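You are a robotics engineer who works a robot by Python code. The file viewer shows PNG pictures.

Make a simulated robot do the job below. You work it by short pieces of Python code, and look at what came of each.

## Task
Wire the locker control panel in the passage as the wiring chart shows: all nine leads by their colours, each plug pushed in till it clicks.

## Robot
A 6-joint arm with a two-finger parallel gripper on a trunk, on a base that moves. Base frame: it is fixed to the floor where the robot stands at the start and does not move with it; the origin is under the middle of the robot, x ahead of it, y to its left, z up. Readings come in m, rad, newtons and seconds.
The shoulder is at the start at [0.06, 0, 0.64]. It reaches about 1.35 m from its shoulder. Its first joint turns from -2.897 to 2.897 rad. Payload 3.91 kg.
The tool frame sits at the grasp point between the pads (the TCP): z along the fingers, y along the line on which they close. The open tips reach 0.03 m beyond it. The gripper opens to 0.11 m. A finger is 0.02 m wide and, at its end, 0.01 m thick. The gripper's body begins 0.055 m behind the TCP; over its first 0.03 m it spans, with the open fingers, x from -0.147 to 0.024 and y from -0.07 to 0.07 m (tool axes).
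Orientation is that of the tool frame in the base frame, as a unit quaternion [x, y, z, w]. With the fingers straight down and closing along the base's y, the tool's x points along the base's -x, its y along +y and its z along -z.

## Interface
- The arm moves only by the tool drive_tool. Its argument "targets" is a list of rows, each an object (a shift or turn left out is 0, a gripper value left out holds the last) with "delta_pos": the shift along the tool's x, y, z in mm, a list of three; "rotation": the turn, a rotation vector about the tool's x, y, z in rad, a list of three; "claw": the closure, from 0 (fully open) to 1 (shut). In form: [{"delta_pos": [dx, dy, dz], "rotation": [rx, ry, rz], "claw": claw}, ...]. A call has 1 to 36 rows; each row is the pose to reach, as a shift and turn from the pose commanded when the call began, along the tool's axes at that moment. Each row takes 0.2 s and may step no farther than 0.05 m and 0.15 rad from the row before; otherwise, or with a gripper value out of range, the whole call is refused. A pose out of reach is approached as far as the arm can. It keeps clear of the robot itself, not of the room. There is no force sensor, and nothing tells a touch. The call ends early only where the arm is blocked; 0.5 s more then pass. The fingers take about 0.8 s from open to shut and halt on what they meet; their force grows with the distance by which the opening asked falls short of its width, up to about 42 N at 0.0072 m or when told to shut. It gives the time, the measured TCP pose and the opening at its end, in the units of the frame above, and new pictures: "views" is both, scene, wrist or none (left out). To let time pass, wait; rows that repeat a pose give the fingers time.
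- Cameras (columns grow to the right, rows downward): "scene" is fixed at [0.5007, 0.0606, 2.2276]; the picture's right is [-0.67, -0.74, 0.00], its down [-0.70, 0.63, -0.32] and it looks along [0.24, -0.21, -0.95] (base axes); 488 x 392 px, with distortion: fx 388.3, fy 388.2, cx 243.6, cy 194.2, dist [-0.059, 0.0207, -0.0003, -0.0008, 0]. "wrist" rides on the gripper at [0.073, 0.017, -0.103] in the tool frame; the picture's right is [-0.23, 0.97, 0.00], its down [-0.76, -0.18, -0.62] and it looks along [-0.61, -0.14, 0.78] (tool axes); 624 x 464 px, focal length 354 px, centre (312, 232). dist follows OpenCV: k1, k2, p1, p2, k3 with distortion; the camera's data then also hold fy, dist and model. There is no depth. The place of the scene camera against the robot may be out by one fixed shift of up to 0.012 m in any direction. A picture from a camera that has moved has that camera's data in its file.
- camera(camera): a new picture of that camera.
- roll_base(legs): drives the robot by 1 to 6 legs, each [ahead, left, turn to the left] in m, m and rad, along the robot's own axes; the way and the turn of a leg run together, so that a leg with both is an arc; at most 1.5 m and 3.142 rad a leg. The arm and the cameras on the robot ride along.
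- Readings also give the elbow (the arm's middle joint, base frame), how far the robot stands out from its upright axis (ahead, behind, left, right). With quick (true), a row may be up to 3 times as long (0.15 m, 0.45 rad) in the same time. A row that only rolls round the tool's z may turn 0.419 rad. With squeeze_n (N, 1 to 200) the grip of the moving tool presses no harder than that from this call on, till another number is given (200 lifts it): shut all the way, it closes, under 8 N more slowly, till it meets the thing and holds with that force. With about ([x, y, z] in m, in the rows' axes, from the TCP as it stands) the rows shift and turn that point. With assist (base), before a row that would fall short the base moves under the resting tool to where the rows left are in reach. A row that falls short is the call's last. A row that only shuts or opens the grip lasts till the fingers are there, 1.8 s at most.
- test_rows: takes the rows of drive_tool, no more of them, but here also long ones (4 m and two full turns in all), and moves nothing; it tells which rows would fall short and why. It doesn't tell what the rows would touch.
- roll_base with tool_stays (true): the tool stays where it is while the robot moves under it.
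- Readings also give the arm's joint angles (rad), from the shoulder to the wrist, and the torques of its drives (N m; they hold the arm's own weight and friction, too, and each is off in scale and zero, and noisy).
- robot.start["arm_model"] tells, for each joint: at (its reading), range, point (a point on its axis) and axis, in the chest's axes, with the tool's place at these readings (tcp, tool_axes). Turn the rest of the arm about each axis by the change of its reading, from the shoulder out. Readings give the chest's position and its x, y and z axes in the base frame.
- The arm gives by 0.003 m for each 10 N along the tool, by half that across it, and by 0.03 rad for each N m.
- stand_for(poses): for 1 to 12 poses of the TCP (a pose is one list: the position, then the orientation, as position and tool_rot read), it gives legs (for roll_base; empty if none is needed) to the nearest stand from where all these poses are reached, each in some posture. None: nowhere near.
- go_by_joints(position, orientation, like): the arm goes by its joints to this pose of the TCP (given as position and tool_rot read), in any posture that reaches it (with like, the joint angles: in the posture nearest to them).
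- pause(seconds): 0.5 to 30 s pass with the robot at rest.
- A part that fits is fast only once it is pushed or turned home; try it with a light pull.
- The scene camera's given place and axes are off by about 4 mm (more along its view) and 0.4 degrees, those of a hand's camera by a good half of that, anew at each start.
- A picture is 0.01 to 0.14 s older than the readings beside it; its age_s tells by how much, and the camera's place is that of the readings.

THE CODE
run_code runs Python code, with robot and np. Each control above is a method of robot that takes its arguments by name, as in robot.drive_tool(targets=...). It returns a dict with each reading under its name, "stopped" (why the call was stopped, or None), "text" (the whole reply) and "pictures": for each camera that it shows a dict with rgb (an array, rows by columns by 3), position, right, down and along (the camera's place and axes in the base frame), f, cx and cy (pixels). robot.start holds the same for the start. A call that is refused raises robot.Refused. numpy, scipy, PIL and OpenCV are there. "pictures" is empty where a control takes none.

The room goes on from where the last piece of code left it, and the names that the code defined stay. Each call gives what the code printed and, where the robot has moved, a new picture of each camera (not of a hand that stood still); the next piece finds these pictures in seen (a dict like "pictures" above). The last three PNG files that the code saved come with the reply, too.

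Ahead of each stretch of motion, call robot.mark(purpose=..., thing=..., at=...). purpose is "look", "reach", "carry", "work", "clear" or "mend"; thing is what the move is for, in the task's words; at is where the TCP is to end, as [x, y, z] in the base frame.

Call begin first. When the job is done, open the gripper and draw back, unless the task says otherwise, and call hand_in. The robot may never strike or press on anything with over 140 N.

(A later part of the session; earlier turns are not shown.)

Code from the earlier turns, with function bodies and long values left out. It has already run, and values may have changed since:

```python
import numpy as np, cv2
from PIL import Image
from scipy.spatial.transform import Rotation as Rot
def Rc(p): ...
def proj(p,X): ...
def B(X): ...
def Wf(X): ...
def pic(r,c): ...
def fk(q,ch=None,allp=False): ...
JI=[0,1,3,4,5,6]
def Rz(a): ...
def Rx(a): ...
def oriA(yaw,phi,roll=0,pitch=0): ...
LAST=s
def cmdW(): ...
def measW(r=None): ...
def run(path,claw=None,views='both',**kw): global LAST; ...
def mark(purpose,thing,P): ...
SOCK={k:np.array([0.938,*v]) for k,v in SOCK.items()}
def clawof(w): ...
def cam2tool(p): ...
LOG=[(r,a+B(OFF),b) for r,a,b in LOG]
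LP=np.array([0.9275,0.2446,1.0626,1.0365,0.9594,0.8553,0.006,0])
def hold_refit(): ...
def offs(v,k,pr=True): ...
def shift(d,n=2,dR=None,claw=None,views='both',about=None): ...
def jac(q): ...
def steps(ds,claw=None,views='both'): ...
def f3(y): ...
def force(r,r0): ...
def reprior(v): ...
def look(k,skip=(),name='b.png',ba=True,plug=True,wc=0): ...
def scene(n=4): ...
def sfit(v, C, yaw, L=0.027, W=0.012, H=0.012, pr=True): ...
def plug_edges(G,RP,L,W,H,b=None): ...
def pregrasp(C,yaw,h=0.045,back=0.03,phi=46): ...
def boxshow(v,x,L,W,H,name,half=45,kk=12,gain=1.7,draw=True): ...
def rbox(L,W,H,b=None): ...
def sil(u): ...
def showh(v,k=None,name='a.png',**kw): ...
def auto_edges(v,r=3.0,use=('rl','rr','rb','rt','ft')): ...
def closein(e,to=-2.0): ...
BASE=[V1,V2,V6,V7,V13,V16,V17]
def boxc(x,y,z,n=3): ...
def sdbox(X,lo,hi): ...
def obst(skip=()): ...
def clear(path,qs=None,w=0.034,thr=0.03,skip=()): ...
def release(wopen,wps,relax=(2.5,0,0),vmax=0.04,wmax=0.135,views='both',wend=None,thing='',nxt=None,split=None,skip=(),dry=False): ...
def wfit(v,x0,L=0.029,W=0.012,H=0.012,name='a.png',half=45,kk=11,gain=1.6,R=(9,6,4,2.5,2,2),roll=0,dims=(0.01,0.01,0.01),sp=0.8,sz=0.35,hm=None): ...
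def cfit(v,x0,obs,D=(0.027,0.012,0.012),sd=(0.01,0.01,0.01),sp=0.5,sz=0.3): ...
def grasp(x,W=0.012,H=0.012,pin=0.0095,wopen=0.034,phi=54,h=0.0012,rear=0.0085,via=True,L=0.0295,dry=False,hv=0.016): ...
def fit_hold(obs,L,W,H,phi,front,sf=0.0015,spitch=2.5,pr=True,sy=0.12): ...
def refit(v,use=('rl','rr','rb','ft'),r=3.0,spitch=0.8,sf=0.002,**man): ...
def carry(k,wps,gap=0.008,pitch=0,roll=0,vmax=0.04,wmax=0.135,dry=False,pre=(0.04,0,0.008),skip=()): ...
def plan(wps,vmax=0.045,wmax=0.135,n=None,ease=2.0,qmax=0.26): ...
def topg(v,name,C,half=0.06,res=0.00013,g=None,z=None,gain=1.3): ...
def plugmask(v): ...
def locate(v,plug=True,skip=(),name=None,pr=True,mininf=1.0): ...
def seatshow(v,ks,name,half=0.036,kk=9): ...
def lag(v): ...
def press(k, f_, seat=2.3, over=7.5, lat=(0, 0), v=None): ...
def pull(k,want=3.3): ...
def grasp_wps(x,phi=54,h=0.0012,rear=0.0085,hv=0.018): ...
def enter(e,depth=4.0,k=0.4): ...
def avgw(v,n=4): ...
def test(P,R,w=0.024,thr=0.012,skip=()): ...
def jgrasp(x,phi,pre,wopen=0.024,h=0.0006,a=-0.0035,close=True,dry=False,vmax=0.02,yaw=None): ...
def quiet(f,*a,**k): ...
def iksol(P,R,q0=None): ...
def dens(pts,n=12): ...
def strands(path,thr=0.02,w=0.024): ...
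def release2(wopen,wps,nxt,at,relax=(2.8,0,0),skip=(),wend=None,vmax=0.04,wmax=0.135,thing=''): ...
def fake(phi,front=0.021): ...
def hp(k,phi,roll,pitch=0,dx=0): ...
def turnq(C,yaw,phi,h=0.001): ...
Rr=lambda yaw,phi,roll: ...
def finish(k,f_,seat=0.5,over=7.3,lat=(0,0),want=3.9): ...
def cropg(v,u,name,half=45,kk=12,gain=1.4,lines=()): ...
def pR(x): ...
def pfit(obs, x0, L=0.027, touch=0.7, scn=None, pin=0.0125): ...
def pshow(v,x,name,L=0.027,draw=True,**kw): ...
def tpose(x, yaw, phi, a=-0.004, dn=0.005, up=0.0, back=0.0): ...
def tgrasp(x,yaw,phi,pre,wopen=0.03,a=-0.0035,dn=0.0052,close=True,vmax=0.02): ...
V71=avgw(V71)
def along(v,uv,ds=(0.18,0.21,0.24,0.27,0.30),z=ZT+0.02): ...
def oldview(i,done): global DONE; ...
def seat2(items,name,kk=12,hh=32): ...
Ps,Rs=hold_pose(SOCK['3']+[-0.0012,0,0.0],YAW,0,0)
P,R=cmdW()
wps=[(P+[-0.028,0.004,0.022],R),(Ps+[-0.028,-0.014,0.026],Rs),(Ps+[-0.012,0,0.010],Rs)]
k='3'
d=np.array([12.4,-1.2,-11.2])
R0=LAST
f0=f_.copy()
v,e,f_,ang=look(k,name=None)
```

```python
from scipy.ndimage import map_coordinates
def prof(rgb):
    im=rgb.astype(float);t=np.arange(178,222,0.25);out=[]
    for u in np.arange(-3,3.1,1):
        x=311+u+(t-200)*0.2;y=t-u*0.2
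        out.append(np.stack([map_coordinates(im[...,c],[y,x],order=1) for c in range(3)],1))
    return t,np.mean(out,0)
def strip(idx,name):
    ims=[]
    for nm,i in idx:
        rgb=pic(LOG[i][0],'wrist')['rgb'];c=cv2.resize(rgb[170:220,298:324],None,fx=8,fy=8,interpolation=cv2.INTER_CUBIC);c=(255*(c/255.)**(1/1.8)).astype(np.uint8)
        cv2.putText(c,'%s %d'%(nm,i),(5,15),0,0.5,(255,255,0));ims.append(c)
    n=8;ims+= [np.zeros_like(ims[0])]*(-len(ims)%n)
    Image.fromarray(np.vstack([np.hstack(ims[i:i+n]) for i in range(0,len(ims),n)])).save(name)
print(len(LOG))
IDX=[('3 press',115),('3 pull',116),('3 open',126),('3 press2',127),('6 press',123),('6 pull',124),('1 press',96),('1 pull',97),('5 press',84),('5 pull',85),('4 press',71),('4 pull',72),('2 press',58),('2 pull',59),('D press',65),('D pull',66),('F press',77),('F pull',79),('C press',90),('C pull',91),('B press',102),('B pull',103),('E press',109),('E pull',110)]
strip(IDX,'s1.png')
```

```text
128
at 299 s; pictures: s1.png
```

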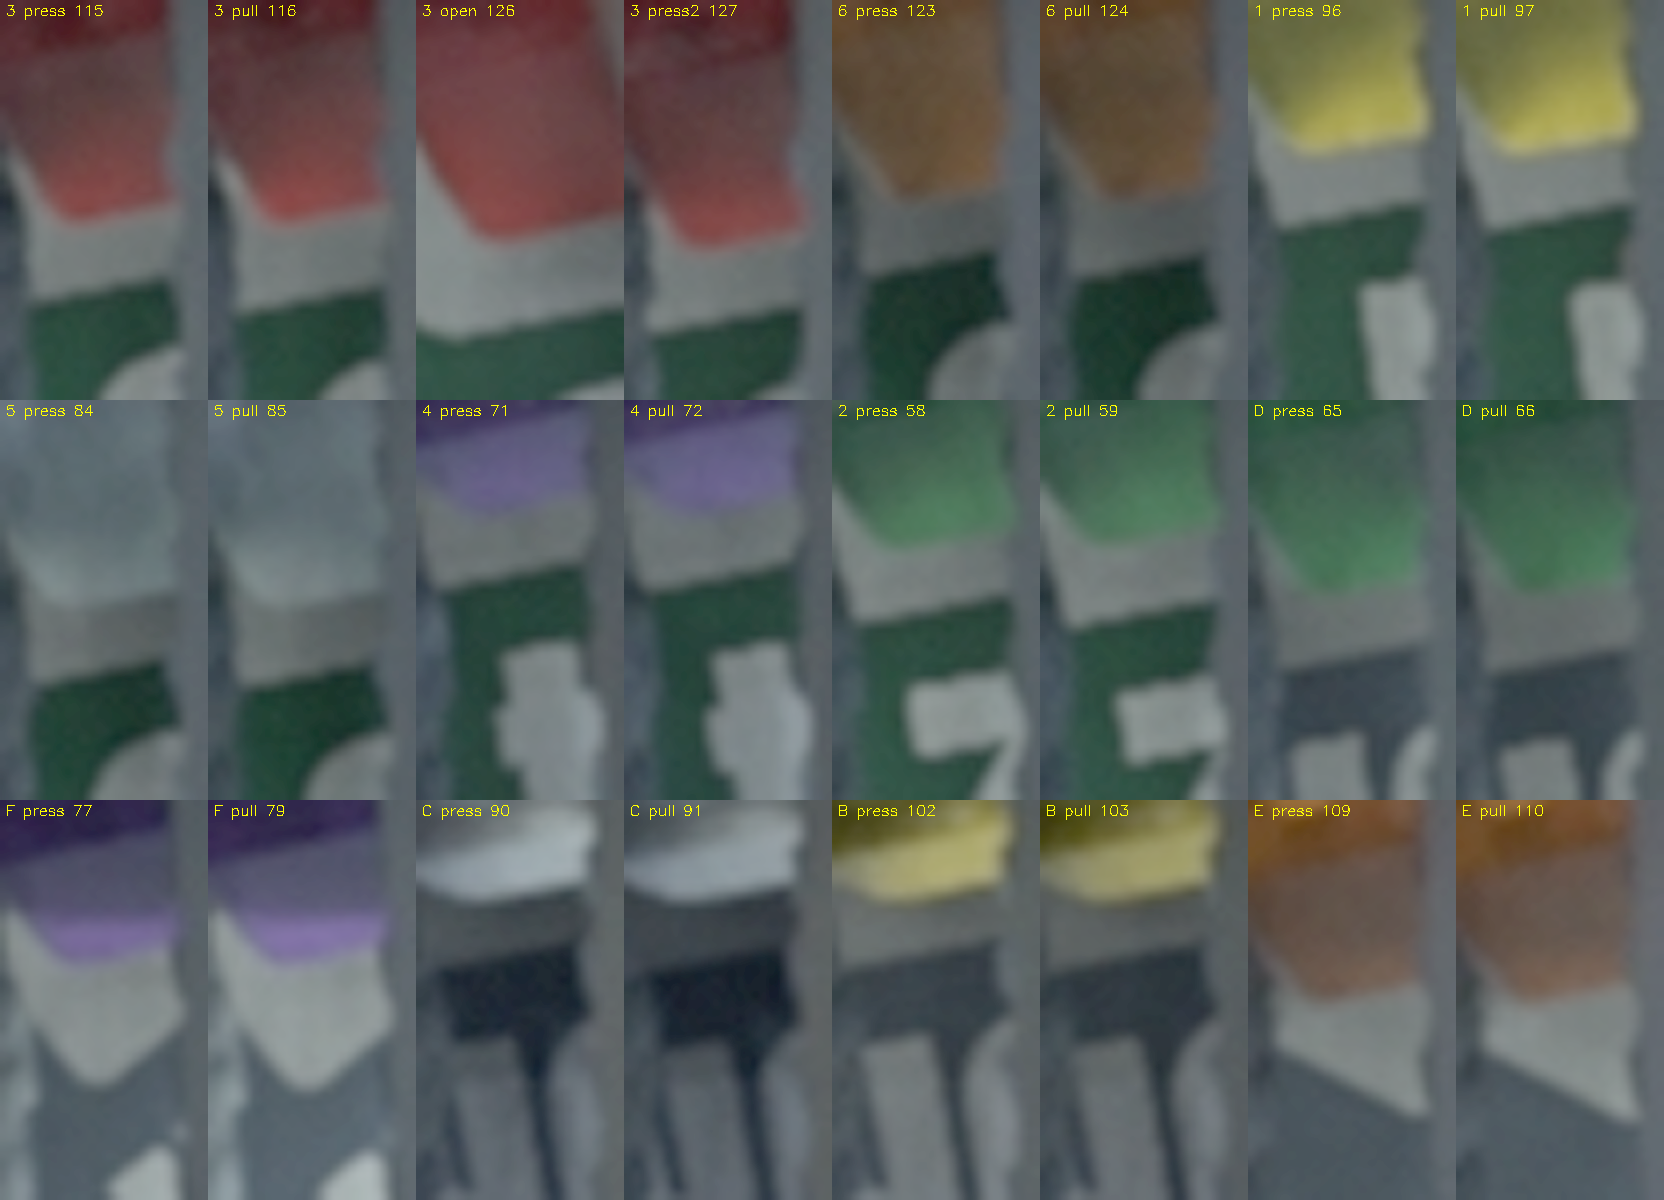

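```python
def prof(rgb,xc=310):
    im=(rgb.astype(float));t=np.arange(176,222,0.1);out=[]
    for u in np.arange(-3,3.1,1):
        x=xc+u+0*t;y=t-u*0.2
        out.append(np.stack([map_coordinates(im[...,c],[y,x],order=1) for c in range(3)],1))
    return t,np.mean(out,0)
def edge(t,p,g):
    for it in range(4):
        a=p[(t>g-4)&(t<g-2.5)].mean(0);b=p[(t>g+2.5)&(t<g+4)].mean(0);m=(t>g-2.5)&(t<g+2.5)
        s=((p[m]-a)@(b-a))/((b-a)@(b-a));g=t[m][-1]+0.05-s.sum()*0.1
    return g
G0={115:(197.3,206.5),116:(197.3,207.7),126:(199.3,210.7),127:(200.3,210),123:(194.3,203),124:(194.3,203.3),96:(188.3,197.3),97:(188.3,197.3),84:(195,204),85:(195,204.5),71:(184,192),72:(184,192),58:(188,196.5),59:(187.5,197),65:(193.3,202),66:(193.3,202.5),90:(182,190),91:(182,190),102:(182,190),103:(182,190)}
for nm,i in IDX:
    if i in G0:
        t,p=prof(pic(LOG[i][0],'wrist')['rgb']);a,b=edge(t,p,G0[i][0]),edge(t,p,G0[i][1]);r=LOG[i][0]
        print(nm,'%.2f %.2f margin %.2f'%(a,b,b-a),'lag x %.1f'%(1e3*(measW(r)[0]-Wf(LOG[i][1]))[0]),np.round(Rot.from_matrix(measW(r)[1]@oriA(0,0).T).as_euler('ZYX',degrees=True),1))
```

```text
3 press 196.85 205.54 margin 8.69 lag x -8.9 [  0.3 -36.1  -0.6]
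3 pull 197.01 206.89 margin 9.89 lag x 0.9 [  0.4 -38.5  -0.1]
3 open 199.41 210.25 margin 10.83 lag x -0.8 [  0.4 -37.7  -0. ]
3 press2 200.24 209.45 margin 9.21 lag x -10.6 [  0.4 -36.3  -0.1]
6 press 193.98 202.37 margin 8.39 lag x -7.7 [  0.2 -35.1   0.2]
6 pull 194.05 202.93 margin 8.88 lag x 2.7 [  0.2 -37.    0.4]
1 press 187.97 196.31 margin 8.34 lag x -7.2 [  0.5 -40.3  -0.2]
1 pull 188.03 196.53 margin 8.51 lag x 3.1 [  0.4 -41.3  -0. ]
5 press 195.18 203.46 margin 8.28 lag x -10.0 [  0.2 -36.   -0.2]
5 pull 195.04 203.92 margin 8.87 lag x 2.5 [  0.4 -37.3   0.1]
4 press 183.04 191.21 margin 8.17 lag x -7.7 [  0.5 -50.2  -0.1]
4 pull 182.95 191.54 margin 8.59 lag x 3.5 [  0.6 -51.2   0.1]
2 press 187.37 195.67 margin 8.29 lag x -11.6 [  0.5 -40.2  -0.2]
2 pull 186.84 196.26 margin 9.42 lag x 2.0 [  0.4 -42.9   0.2]
D press 193.04 201.55 margin 8.51 lag x -8.2 [  0.5 -36.4  -0.4]
D pull 193.05 202.12 margin 9.07 lag x 3.2 [  0.4 -37.8  -0.4]
C press 181.10 188.77 margin 7.67 lag x -7.6 [  0.5 -54.9  -0.6]
C pull 181.30 189.20 margin 7.90 lag x 3.7 [  0.5 -55.9  -0. ]
B press 181.08 188.55 margin 7.46 lag x -6.8 [  0.5 -53.   -0.7]
B pull 181.17 188.87 margin 7.70 lag x 3.9 [  0.4 -54.1  -0.4]
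at 299 s; pictures: none, as the robot has not moved
```

```python
fp=f_.copy()
v,e,f_=quiet(pull,k,2.8);offs(v,k);print('pull F',np.round(force(LAST,R0),1),'moved mm',np.round(1e3*(f_-fp),2))
va=avgw(v);t,p=prof(va['rgb']);a,b=edge(t,p,200.3),edge(t,p,210);print(a,b,b-a)
showh(va,k,'a.png')
```

```text
3 tip mm [14.84  0.19 -1.5 ] front mm [ 0.84  0.17 -1.48] yaw,pitch,roll [0.1  0.07 0.01] pose-cmd [ 2.83  1.26 -0.29]
pull F [ 2.4 -0.6  0.8] moved mm [ 0.13 -0.02 -0.23]
200.23164120407426 209.8009787074004 9.569337503326125
at 300 s; pictures: scene, wrist, a.png
```

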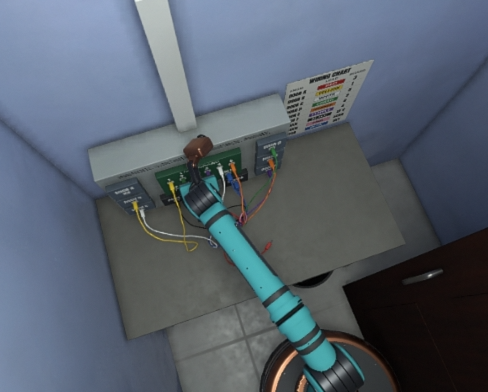

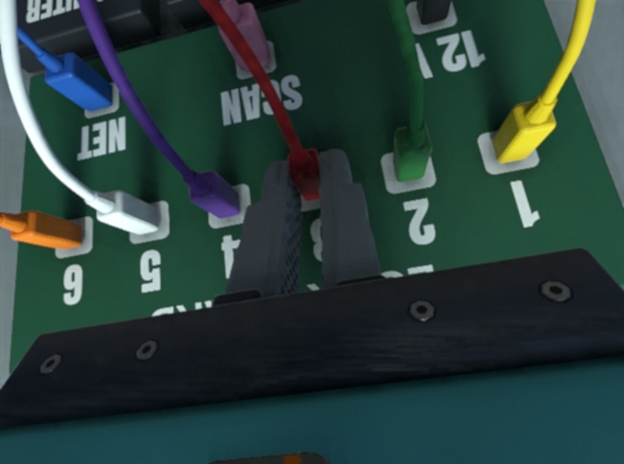

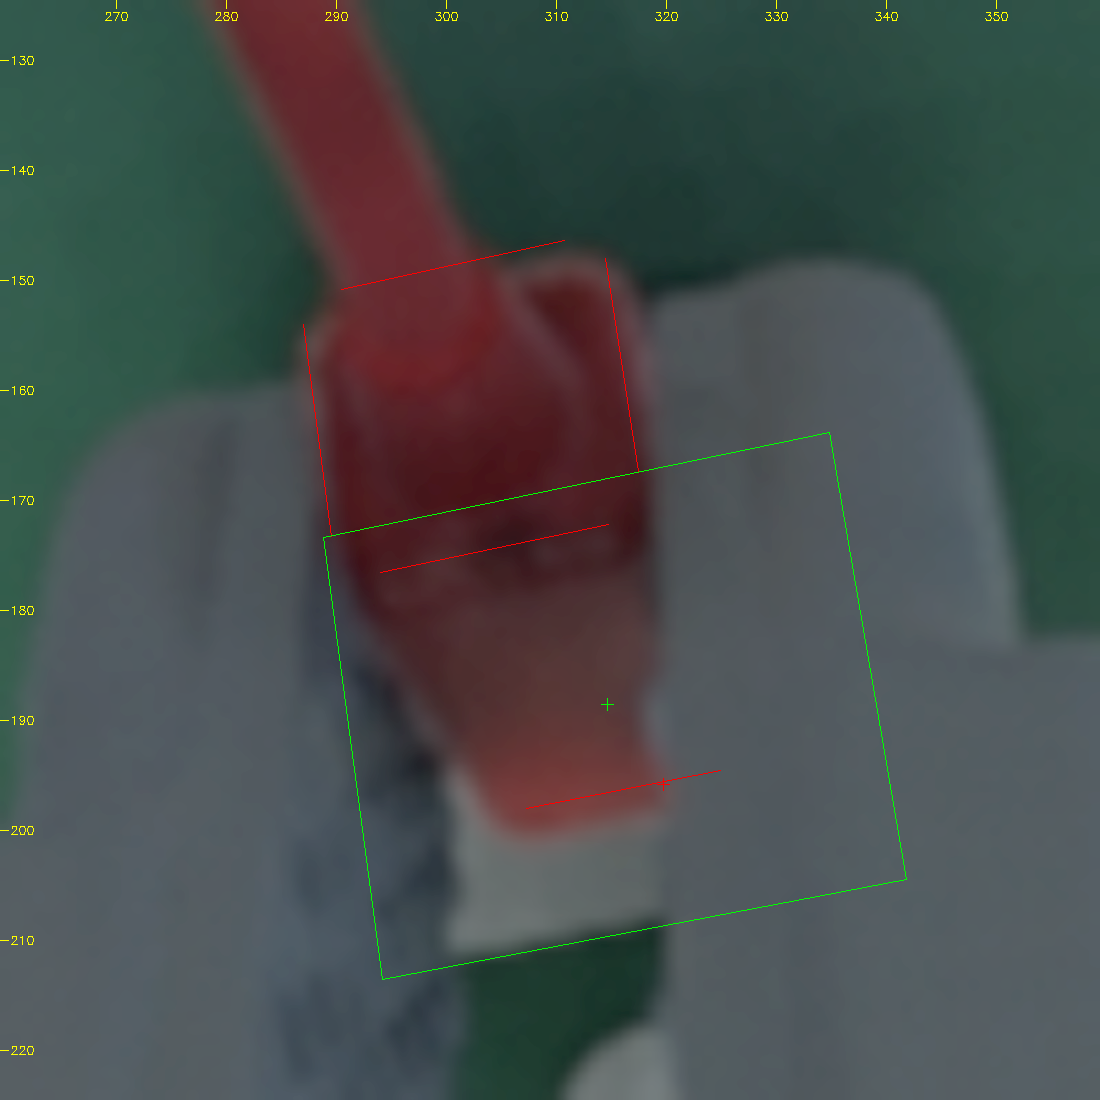

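```python
steps([(-1.1,0,0),(-2.1,0,0)])
v,e,f_,ang=quiet(look,k,name=None);offs(v,k);print('pull F',np.round(force(LAST,R0),1),'moved mm',np.round(1e3*(f_-fp),2),LAST['joint torques'])
va=avgw(v);t,p=prof(va['rgb']);a,b=edge(t,p,200.3),edge(t,p,210);print(a,b,b-a)
```

```text
t 300.3 P [0.8947 0.2647 1.0579] err mm [ 3.0741  0.6537 -1.6201] rot err deg [ 0.0016 -0.6282  0.2649] w 0.0107
3 tip mm [13.5   0.09 -1.29] front mm [-0.5   0.04 -1.43] yaw,pitch,roll [ 0.21 -0.61  0.06] pose-cmd [ 3.23  1.06 -0.63]
pull F [10.2  0.8 -0.5] moved mm [-1.22 -0.15 -0.18] [0.14, -43.95, -0.3, -18.67, 0.24, 0.64, 0.11]
200.31377024282975 211.1614739664271 10.847703723597363
at 300 s; pictures: scene, wrist
```

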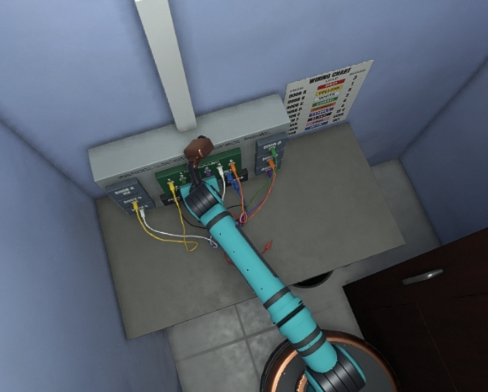

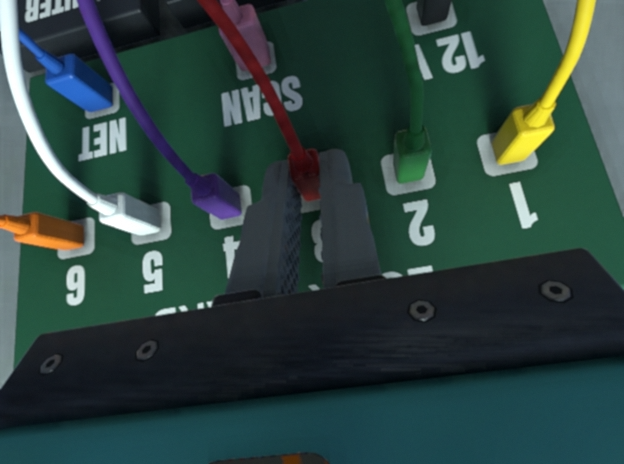

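```python
groups={'POWER':range(6,12),'12V':range(15,21),'ROUTER':range(23,28),'NET':range(30,35),'READER':range(37,43),'SCAN':range(45,49),'2':range(54,60),'D':range(63,67),'4':range(69,73),'F':range(75,80),'5':range(82,86),'C':range(88,92),'1':range(94,98),'B':range(100,104),'E':range(107,111),'3':range(113,117),'6':range(121,125),'3b':range(126,130)}
def rawF(r,r0,G=np.array([-0.01,0,0.038])):
    q=np.array(r['joint angles']);p,R,pts,axs=fk(q,allp=True);F=p+R@G
    J=np.array([np.cross(axs[i],F-pts[i]) for i in JI]);dt=(np.array(r['joint torques'])-np.array(r0['joint torques']))[JI]
    Jx=np.array([Wf(j)[0] for j in J]);return -dt/Jx,Jx
for kk_,g in groups.items():
    g=list(g);r0=LOG[g[0]][0];s=[]
    for i in g[1:]:
        r=LOG[i][0];Pm=(measW(r)[0]+cam2tool(pic(r,'wrist'))[0])/2;Fs,Jx=rawF(r,r0)
        s.append('x%.1f lag%.1f F5 %.1f F2 %.1f'%(1e3*Pm[0],1e3*(Pm-Wf(LOG[i][1]))[0],Fs[4],Fs[1]))
    print(kk_,' | '.join(s))
```

```text
POWER x879.5 lag-0.9 F5 -35.5 F2 -9.3 | x885.3 lag-3.1 F5 -45.6 F2 -35.6 | x886.6 lag-5.9 F5 -57.8 F2 -40.3 | x887.2 lag-9.2 F5 -75.1 F2 -43.2 | x886.6 lag1.7 F5 -12.5 F2 -8.3
12V x872.9 lag-0.8 F5 0.3 F2 2.3 | x878.9 lag-2.2 F5 -9.9 F2 6.5 | x883.0 lag-3.1 F5 -9.2 F2 2.9 | x884.9 lag-10.7 F5 -39.4 F2 -17.0 | x884.5 lag2.3 F5 11.3 F2 5.4
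ROUTER x879.2 lag-1.5 F5 -3.3 F2 -3.3 | x884.3 lag-3.4 F5 -10.6 F2 -10.5 | x889.8 lag-9.0 F5 -43.1 F2 -20.7 | x888.8 lag3.8 F5 4.3 F2 8.1
NET x882.2 lag-0.4 F5 -6.0 F2 3.6 | x889.5 lag-6.6 F5 -24.3 F2 -7.8 | x889.9 lag-12.2 F5 -45.5 F2 -23.0 | x889.4 lag3.8 F5 15.5 F2 7.4
READER x880.2 lag-1.0 F5 -4.3 F2 4.1 | x880.2 lag-1.4 F5 -5.6 F2 -0.0 | x883.0 lag-3.7 F5 -4.3 F2 -18.7 | x888.7 lag-7.8 F5 -25.4 F2 -33.8 | x887.7 lag2.8 F5 26.3 F2 2.1
SCAN x882.6 lag-1.6 F5 -7.2 F2 -5.8 | x888.4 lag-7.0 F5 -32.3 F2 -7.3 | x888.1 lag3.1 F5 9.4 F2 8.1
2 x884.6 lag-2.1 F5 -3.2 F2 -3.7 | x888.0 lag-4.1 F5 -8.8 F2 -14.5 | x892.3 lag-3.9 F5 -13.1 F2 -9.6 | x894.3 lag-11.8 F5 -49.3 F2 -24.0 | x893.1 lag2.3 F5 20.5 F2 2.9
D x887.4 lag-1.6 F5 -1.2 F2 -4.6 | x896.0 lag-8.3 F5 -32.3 F2 -12.7 | x895.4 lag2.7 F5 5.4 F2 3.4
4 x880.2 lag-1.6 F5 -2.9 F2 -6.5 | x890.2 lag-7.5 F5 -24.6 F2 -16.1 | x890.0 lag3.6 F5 14.6 F2 5.4
F x879.9 lag-2.2 F5 -2.6 F2 -4.3 | x891.2 lag-6.9 F5 -31.2 F2 -9.5 | x889.7 lag2.5 F5 4.7 F2 9.6 | x889.3 lag4.0 F5 11.9 F2 13.3
5 x889.3 lag-1.0 F5 -5.9 F2 -5.0 | x894.5 lag-9.6 F5 -32.5 F2 -20.8 | x894.4 lag2.8 F5 7.3 F2 3.0
C x873.8 lag-1.6 F5 -3.4 F2 -13.3 | x884.9 lag-6.9 F5 -51.3 F2 -26.3 | x883.6 lag3.8 F5 23.5 F2 2.2
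1 x886.7 lag-1.0 F5 -8.5 F2 -1.7 | x895.4 lag-6.7 F5 -34.6 F2 -12.1 | x893.9 lag3.2 F5 4.7 F2 7.6
B x876.2 lag-2.1 F5 -12.0 F2 -3.9 | x885.8 lag-7.0 F5 -48.0 F2 -10.8 | x885.0 lag3.5 F5 1.4 F2 10.5
E x890.2 lag0.4 F5 -5.2 F2 3.8 | x896.5 lag-8.8 F5 -36.5 F2 -8.3 | x896.0 lag3.8 F5 6.9 F2 4.2
3 x889.4 lag-2.8 F5 -7.5 F2 -6.6 | x895.2 lag-9.5 F5 -36.9 F2 -18.9 | x892.8 lag1.5 F5 15.2 F2 5.5
6 x889.6 lag-0.9 F5 -4.3 F2 -4.9 | x897.0 lag-7.8 F5 -33.8 F2 -4.9 | x895.5 lag3.0 F5 10.6 F2 0.5
3b x896.5 lag-10.6 F5 -39.4 F2 -22.1 | x895.4 lag1.7 F5 3.7 F2 -0.7 | x894.9 lag3.3 F5 10.8 F2 11.0
at 300 s; pictures: none, as the robot has not moved
```

```python
mark('work','red lead plug pressed home in socket 3',cmdW()[0]+[0.004,0,0])
d=np.array([15.2,-0.2,0.9])
steps([d*a for a in(0.18,0.38,0.58,0.76,0.9,1)])
v,e,f_,ang=quiet(look,k,name=None);offs(v,k);print('F',np.round(force(LAST,R0),1),'vs first re-press mm',np.round(1e3*(f_-fp),2),LAST['joint torques'])
va=avgw(v);t,p=prof(va['rgb']);a,b=edge(t,p,200.3),edge(t,p,210);print(a,b,b-a)
```

```text
t 301.7 P [0.8968 0.2649 1.0589] err mm [-10.1054   0.8784  -1.5201] rot err deg [-0.0127  1.3688  0.1729] w 0.0107
3 tip mm [14.92  0.12 -1.63] front mm [ 0.93  0.08 -1.33] yaw,pitch,roll [ 0.15  1.21 -0.01] pose-cmd [-9.89  1.31 -0.44]
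F [-31.9  -1.5  -7.3] vs first re-press mm [ 0.21 -0.11 -0.08] [7.43, -34.26, 0.86, -29.1, -2.32, -7.96, 0.12]
200.1666827739238 209.35394156053198 9.187258786608169
at 302 s; pictures: scene, wrist
```

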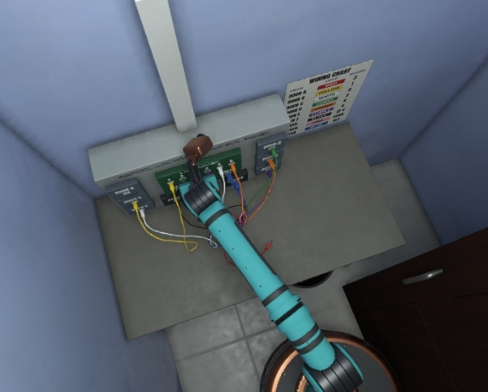

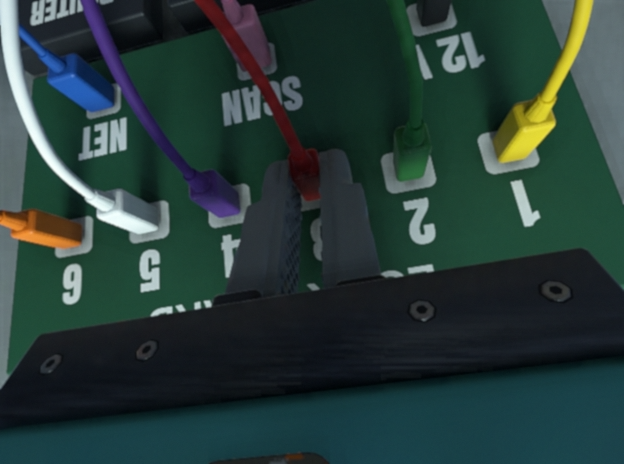

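```python
P,R=cmdW();Rn=Rz(np.degrees(LP[6]))
P1=P+Rn@[-0.0092,0,0]
wps=[(P1+[-0.028,0,0.022],R),(np.array([0.858,0.175,1.086]),R)]
pa=release(0.024,wps,relax=(-9.2,0,0),skip=['3'],dry=True,vmax=0.03);strands(pa,0.02)
pre=[(P+Rn@[-0.004,0,0],R),(P+Rn@[-0.008,0,0],R),(P1,R)]
mark('clear','red lead plug in socket 3',wps[-1][0])
run(pre+pa,[1.0]*3+[clawof(0.024)]*len(pa))
VIEWS=BASE.copy()
v,e,f_,ang=quiet(look,'3',wc=1,name=None);V3s=v
va=avgw(v)
seat2([(va,'3'),(va,'2')],'s1.png');seat2([(va,'4'),(va,'6')],'s2.png')
```

```text
rows 9 min margin 1.061 max dq 0.04 end [ 0.1938  0.1699  0.      1.426  -0.1628  0.9087  0.2693]
clear [(3.0, 'fingers', 'board', 0), (7.5, 'gopro', 'box', 0), (9.4, 'fingers', 'plug 4', 0), (12.6, 'fingers', 'plug 2', 0), (20.6, 'fingers', 'plug 5', 6), (22.4, 'fingers', 'plug 6', 8)]
strands [(10, 'fingers', 'red3', 3), (16, 'fingers', 'purple4', 0), (19, 'fingers', 'green2', 3)]
t 304.7 P [0.8571 0.1771 1.0856] err mm [-0.8776  2.1141 -0.4   ] rot err deg [-0.0722  0.2456  0.3145] w 0.0239
at 305 s; pictures: scene, wrist, s1.png, s2.png
```

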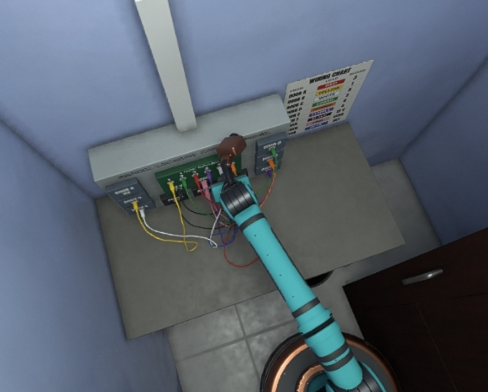

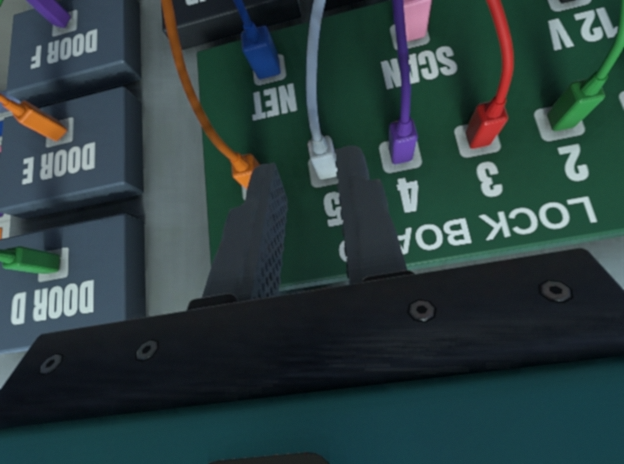

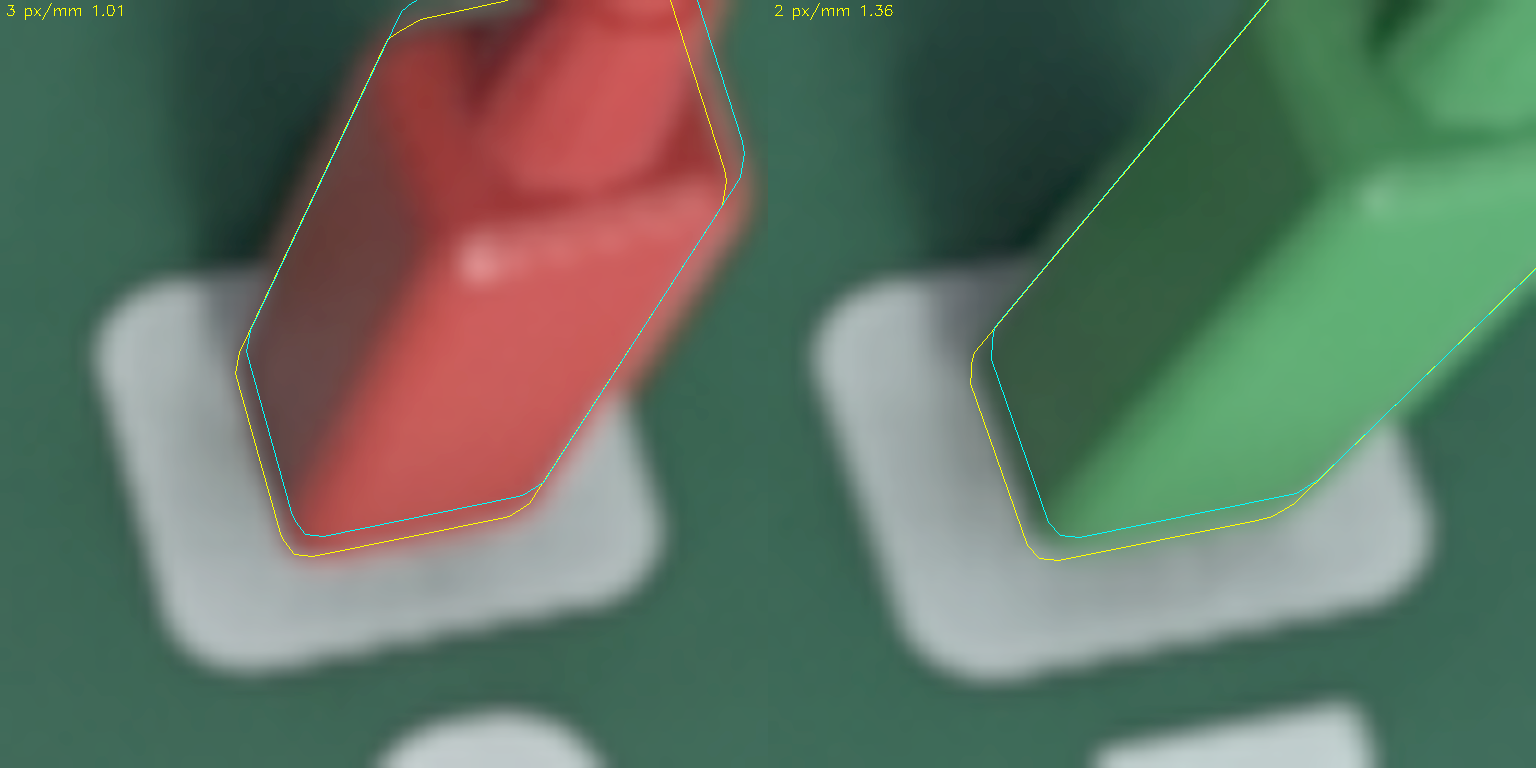

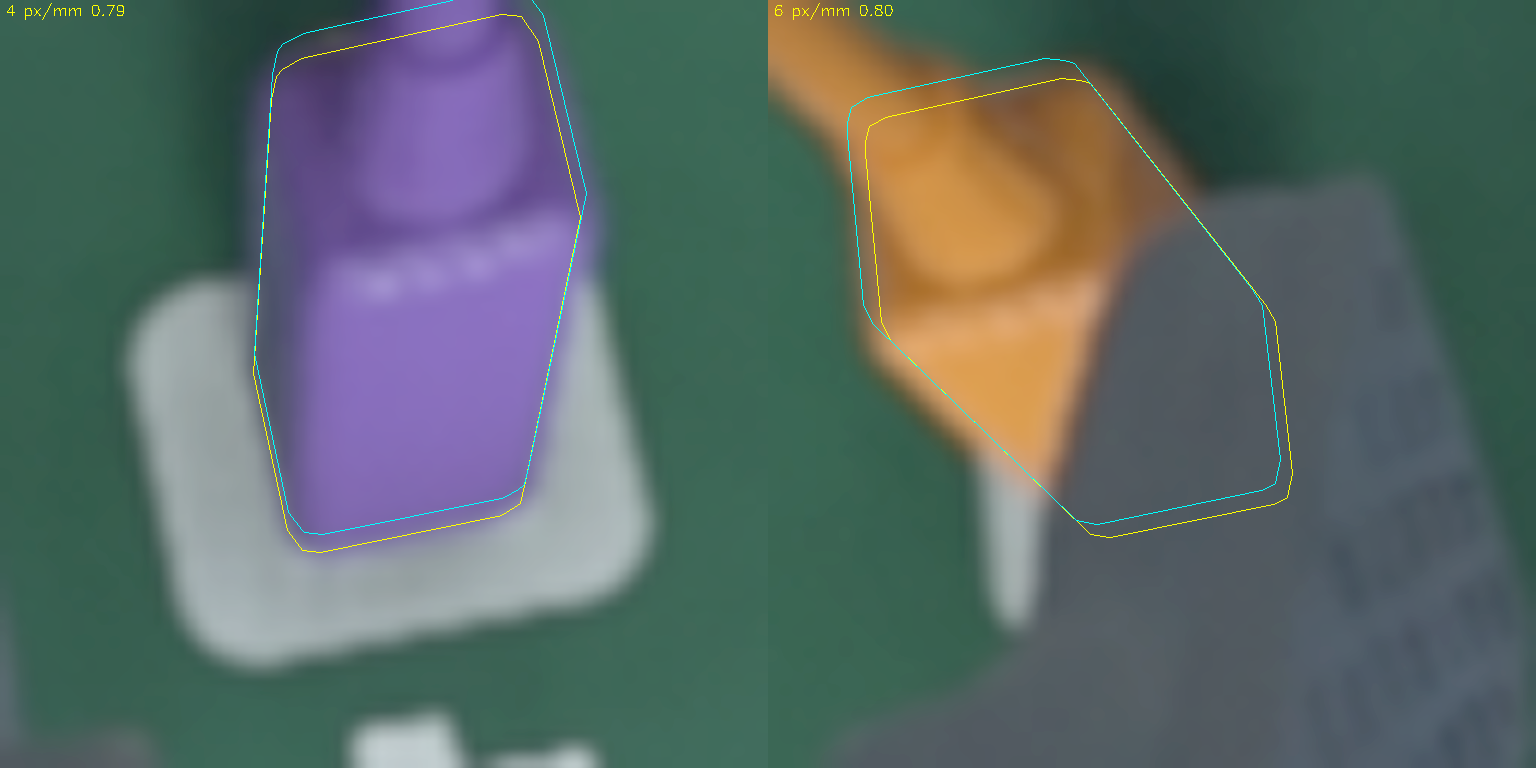

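```python
order=['POWER','12V','ROUTER','NET','READER','SCAN','2','D','4','F','5','C','1','B','E','3','6']
last={k_:list(g)[-1] for k_,g in groups.items()};last['3']=131
OV={}
for i,l in enumerate(LOG):
    r=l[0]
    if 'wrist' in r['pictures'] and measW(r)[0][0]>0.85 and measW(r)[0][2]>0.87 and i in (15,23,30,37,45,54,63,69,75,82,88,94,100,107,113,121,125,131,66,79,91,103,110,48,42,34,27):
        dn_=[k_ for k_ in order if list(groups[k_])[0]<i]
        try: OV[i]=oldview(i,dn_)
        except Exception as ex: print(i,'fail',ex)
print(len(LOG),list(OV))
for k_ in order:
    c=[]
    for i,v_ in OV.items():
        if i<=last[k_] and not(k_=='3' and i==131): continue
        cc=(B(SOCK[k_])-v_['position'])@Rc(v_)
        if cc[2]<0.05: continue
        u=proj(v_,B(SOCK[k_]))
        if 12<u[0]<612 and 8<u[1]<(335-0.15*u[0]-10) and not(215<u[0]<385 and u[1]>150):
            c.append((round(float(np.linalg.norm(u-proj(v_,B(SOCK[k_]-[0.001,0,0])))),2),i,np.round(u).astype(int).tolist()))
    print(k_,sorted(c)[::-1][:5])
```

```text
132 [15, 23, 27, 30, 34, 37, 42, 45, 48, 54, 63, 66, 69, 75, 79, 82, 88, 91, 94, 100, 103, 107, 110, 113, 121, 125, 131]
POWER [(1.68, 100, [64, 26]), (1.62, 42, [578, 109]), (1.56, 91, [64, 187]), (1.25, 88, [96, 184]), (1.21, 37, [550, 126])]
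12V [(1.74, 103, [27, 212]), (1.53, 125, [419, 17]), (1.38, 100, [63, 211]), (1.33, 113, [423, 46]), (1.22, 54, [342, 47])]
ROUTER [(2.04, 48, [52, 10]), (1.72, 45, [75, 30]), (1.45, 42, [93, 213]), (1.13, 37, [125, 216])]
NET [(1.6, 54, [54, 120]), (1.52, 125, [117, 95]), (1.36, 113, [132, 118]), (1.25, 69, [170, 68]), (1.23, 48, [138, 205])]
READER []
SCAN [(1.56, 121, [489, 31]), (1.38, 94, [133, 103]), (1.34, 125, [258, 58]), (1.33, 82, [415, 48]), (1.29, 54, [189, 86])]
2 [(1.52, 82, [584, 148]), (1.36, 131, [559, 121]), (0.87, 125, [396, 158]), (0.82, 69, [478, 144]), (0.71, 113, [401, 183])]
D [(1.64, 82, [26, 300]), (1.43, 121, [83, 294]), (1.4, 131, [53, 264])]
4 [(1.3, 94, [108, 232]), (1.04, 121, [488, 169]), (0.79, 131, [400, 154]), (0.73, 82, [405, 183])]
F [(1.64, 82, [45, 35]), (1.59, 121, [91, 24]), (1.51, 131, [64, 23]), (1.48, 110, [162, 107]), (1.23, 107, [179, 129])]
5 [(1.54, 94, [45, 244]), (1.21, 125, [162, 206]), (1.06, 113, [176, 227]), (0.73, 121, [401, 186])]
C []
1 [(1.18, 125, [485, 140]), (1.01, 113, [487, 167])]
B []
E [(1.46, 121, [88, 144]), (1.41, 131, [59, 132])]
3 [(1.01, 131, [477, 138])]
6 [(1.45, 125, [94, 220])]
at 305 s; pictures: none, as the robot has not moved
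```

```python
seat2([(OV[42],'POWER'),(OV[91],'POWER')],'s1.png');seat2([(OV[103],'12V'),(OV[42],'ROUTER')],'s2.png');seat2([(OV[125],'NET'),(OV[94],'SCAN')],'s3.png')
```

```text
at 305 s; pictures: s1.png, s2.png, s3.png
```

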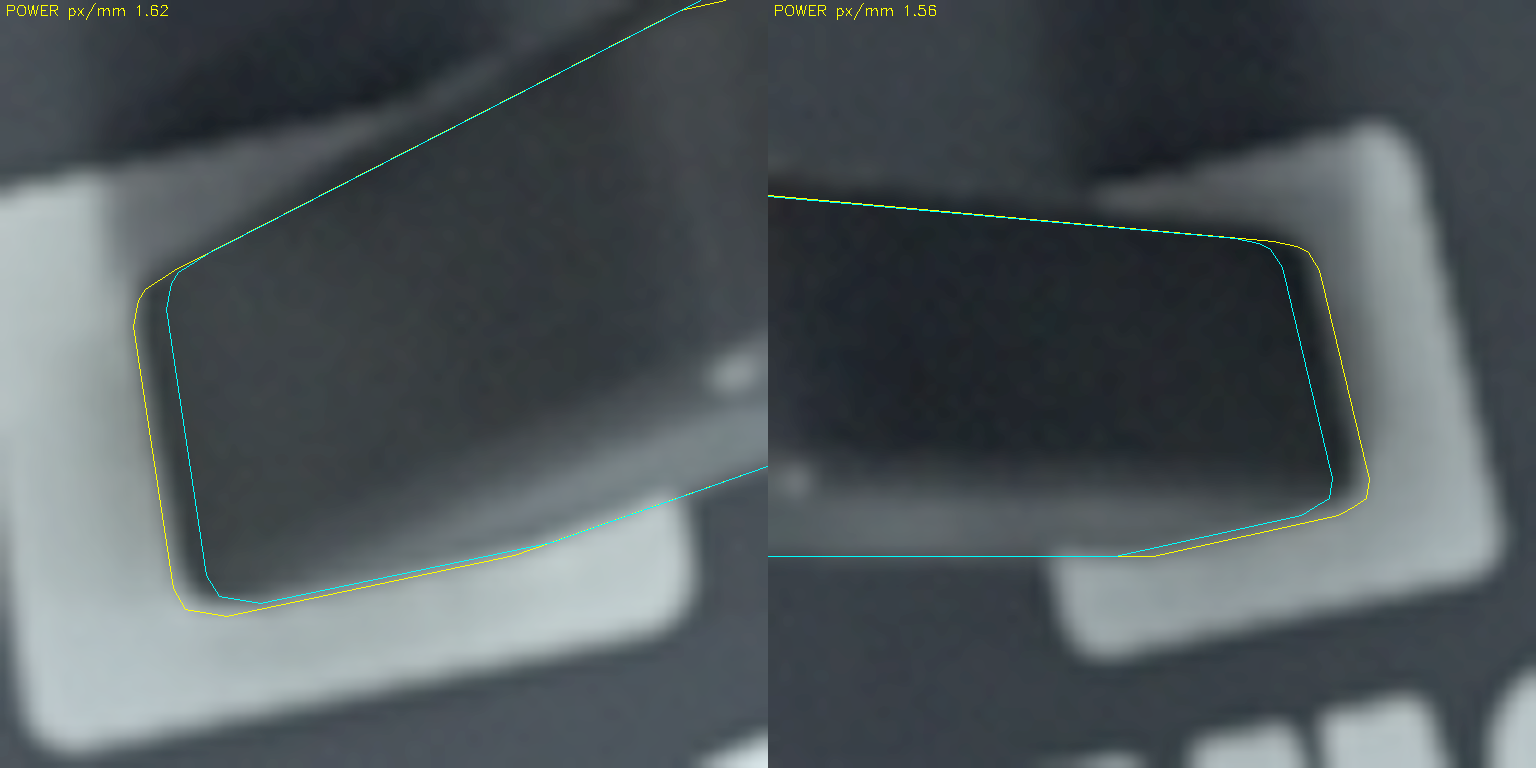

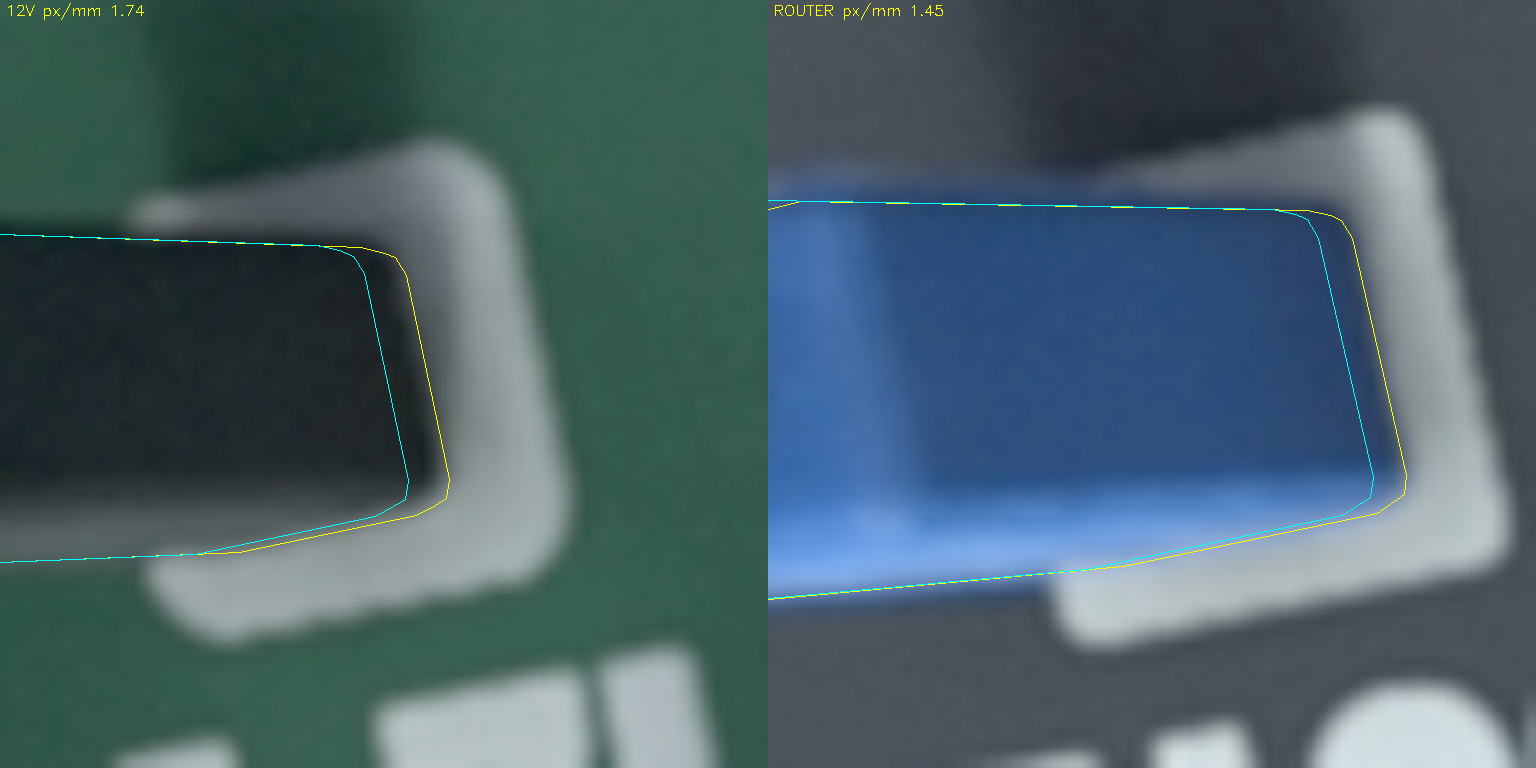

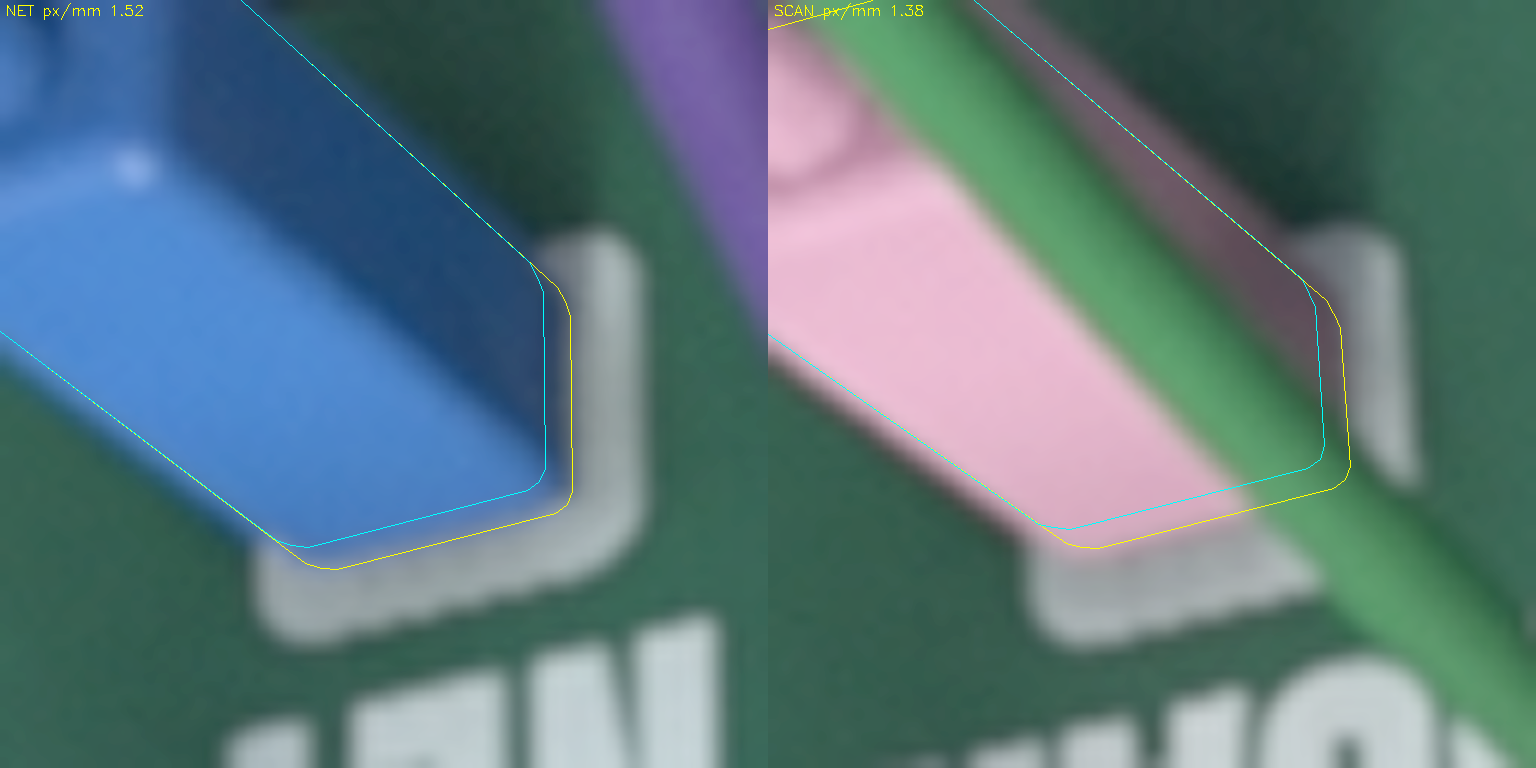

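```python
from scipy.ndimage import gaussian_filter1d
def gap(v,k,W=0.011,roll=0,pr=True):
    C=Wf(v['position']);sg=np.sign(C[1]-SOCK[k][1]);g=np.arange(-5,6,0.05)*1e-3;im=v['rgb'].astype(float).mean(2);out=[]
    Rn=Rz(np.degrees(LP[6]))@Rx(roll)
    for dz in np.linspace(-0.002,0.003,6):
        u=proj(v,B(SOCK[k]+np.c_[-g,0*g+sg*(W/2-0.0003),0*g+dz]@Rn.T));out.append(map_coordinates(im,[u[:,1],u[:,0]],order=3))
    p=np.mean(out,0);d=-gaussian_filter1d(np.gradient(p),4);m=np.abs(g-0.0005)<0.0028;i=np.argmax(np.where(m,d,-9))
    w=np.clip(d-0.5*d[i],0,None)*(np.abs(g-g[i])<0.002);return 1e3*(w@g)/w.sum(),g,p
OV[131]=va
for k_,ii in {'2':[69,82,131],'3':[121,131],'4':[94,121],'5':[94,113,125],'1':[113,125],'6':[125],'D':[82,121,131]}.items():
    print(k_,[(i,round(gap(OV[i],k_)[0],2)) for i in ii])
seat2([(OV[121],'F'),(OV[110],'F')],'s1.png');seat2([(OV[121],'E'),(OV[131],'E')],'s2.png')
v71=V71;seat2([(V71,'READER'),(OV[121],'SCAN')],'s3.png')
```

```text
2 [(69, 0.4), (82, 1.03), (131, 1.08)]
3 [(121, 2.12), (131, 0.24)]
4 [(94, -0.4), (121, 0.25)]
5 [(94, -1.08), (113, -0.59), (125, -1.69)]
1 [(113, 0.02), (125, 0.17)]
6 [(125, 0.56)]
D [(82, 0.36), (121, 0.01), (131, 0.01)]
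at 305 s; pictures: s1.png, s2.png, s3.png
```

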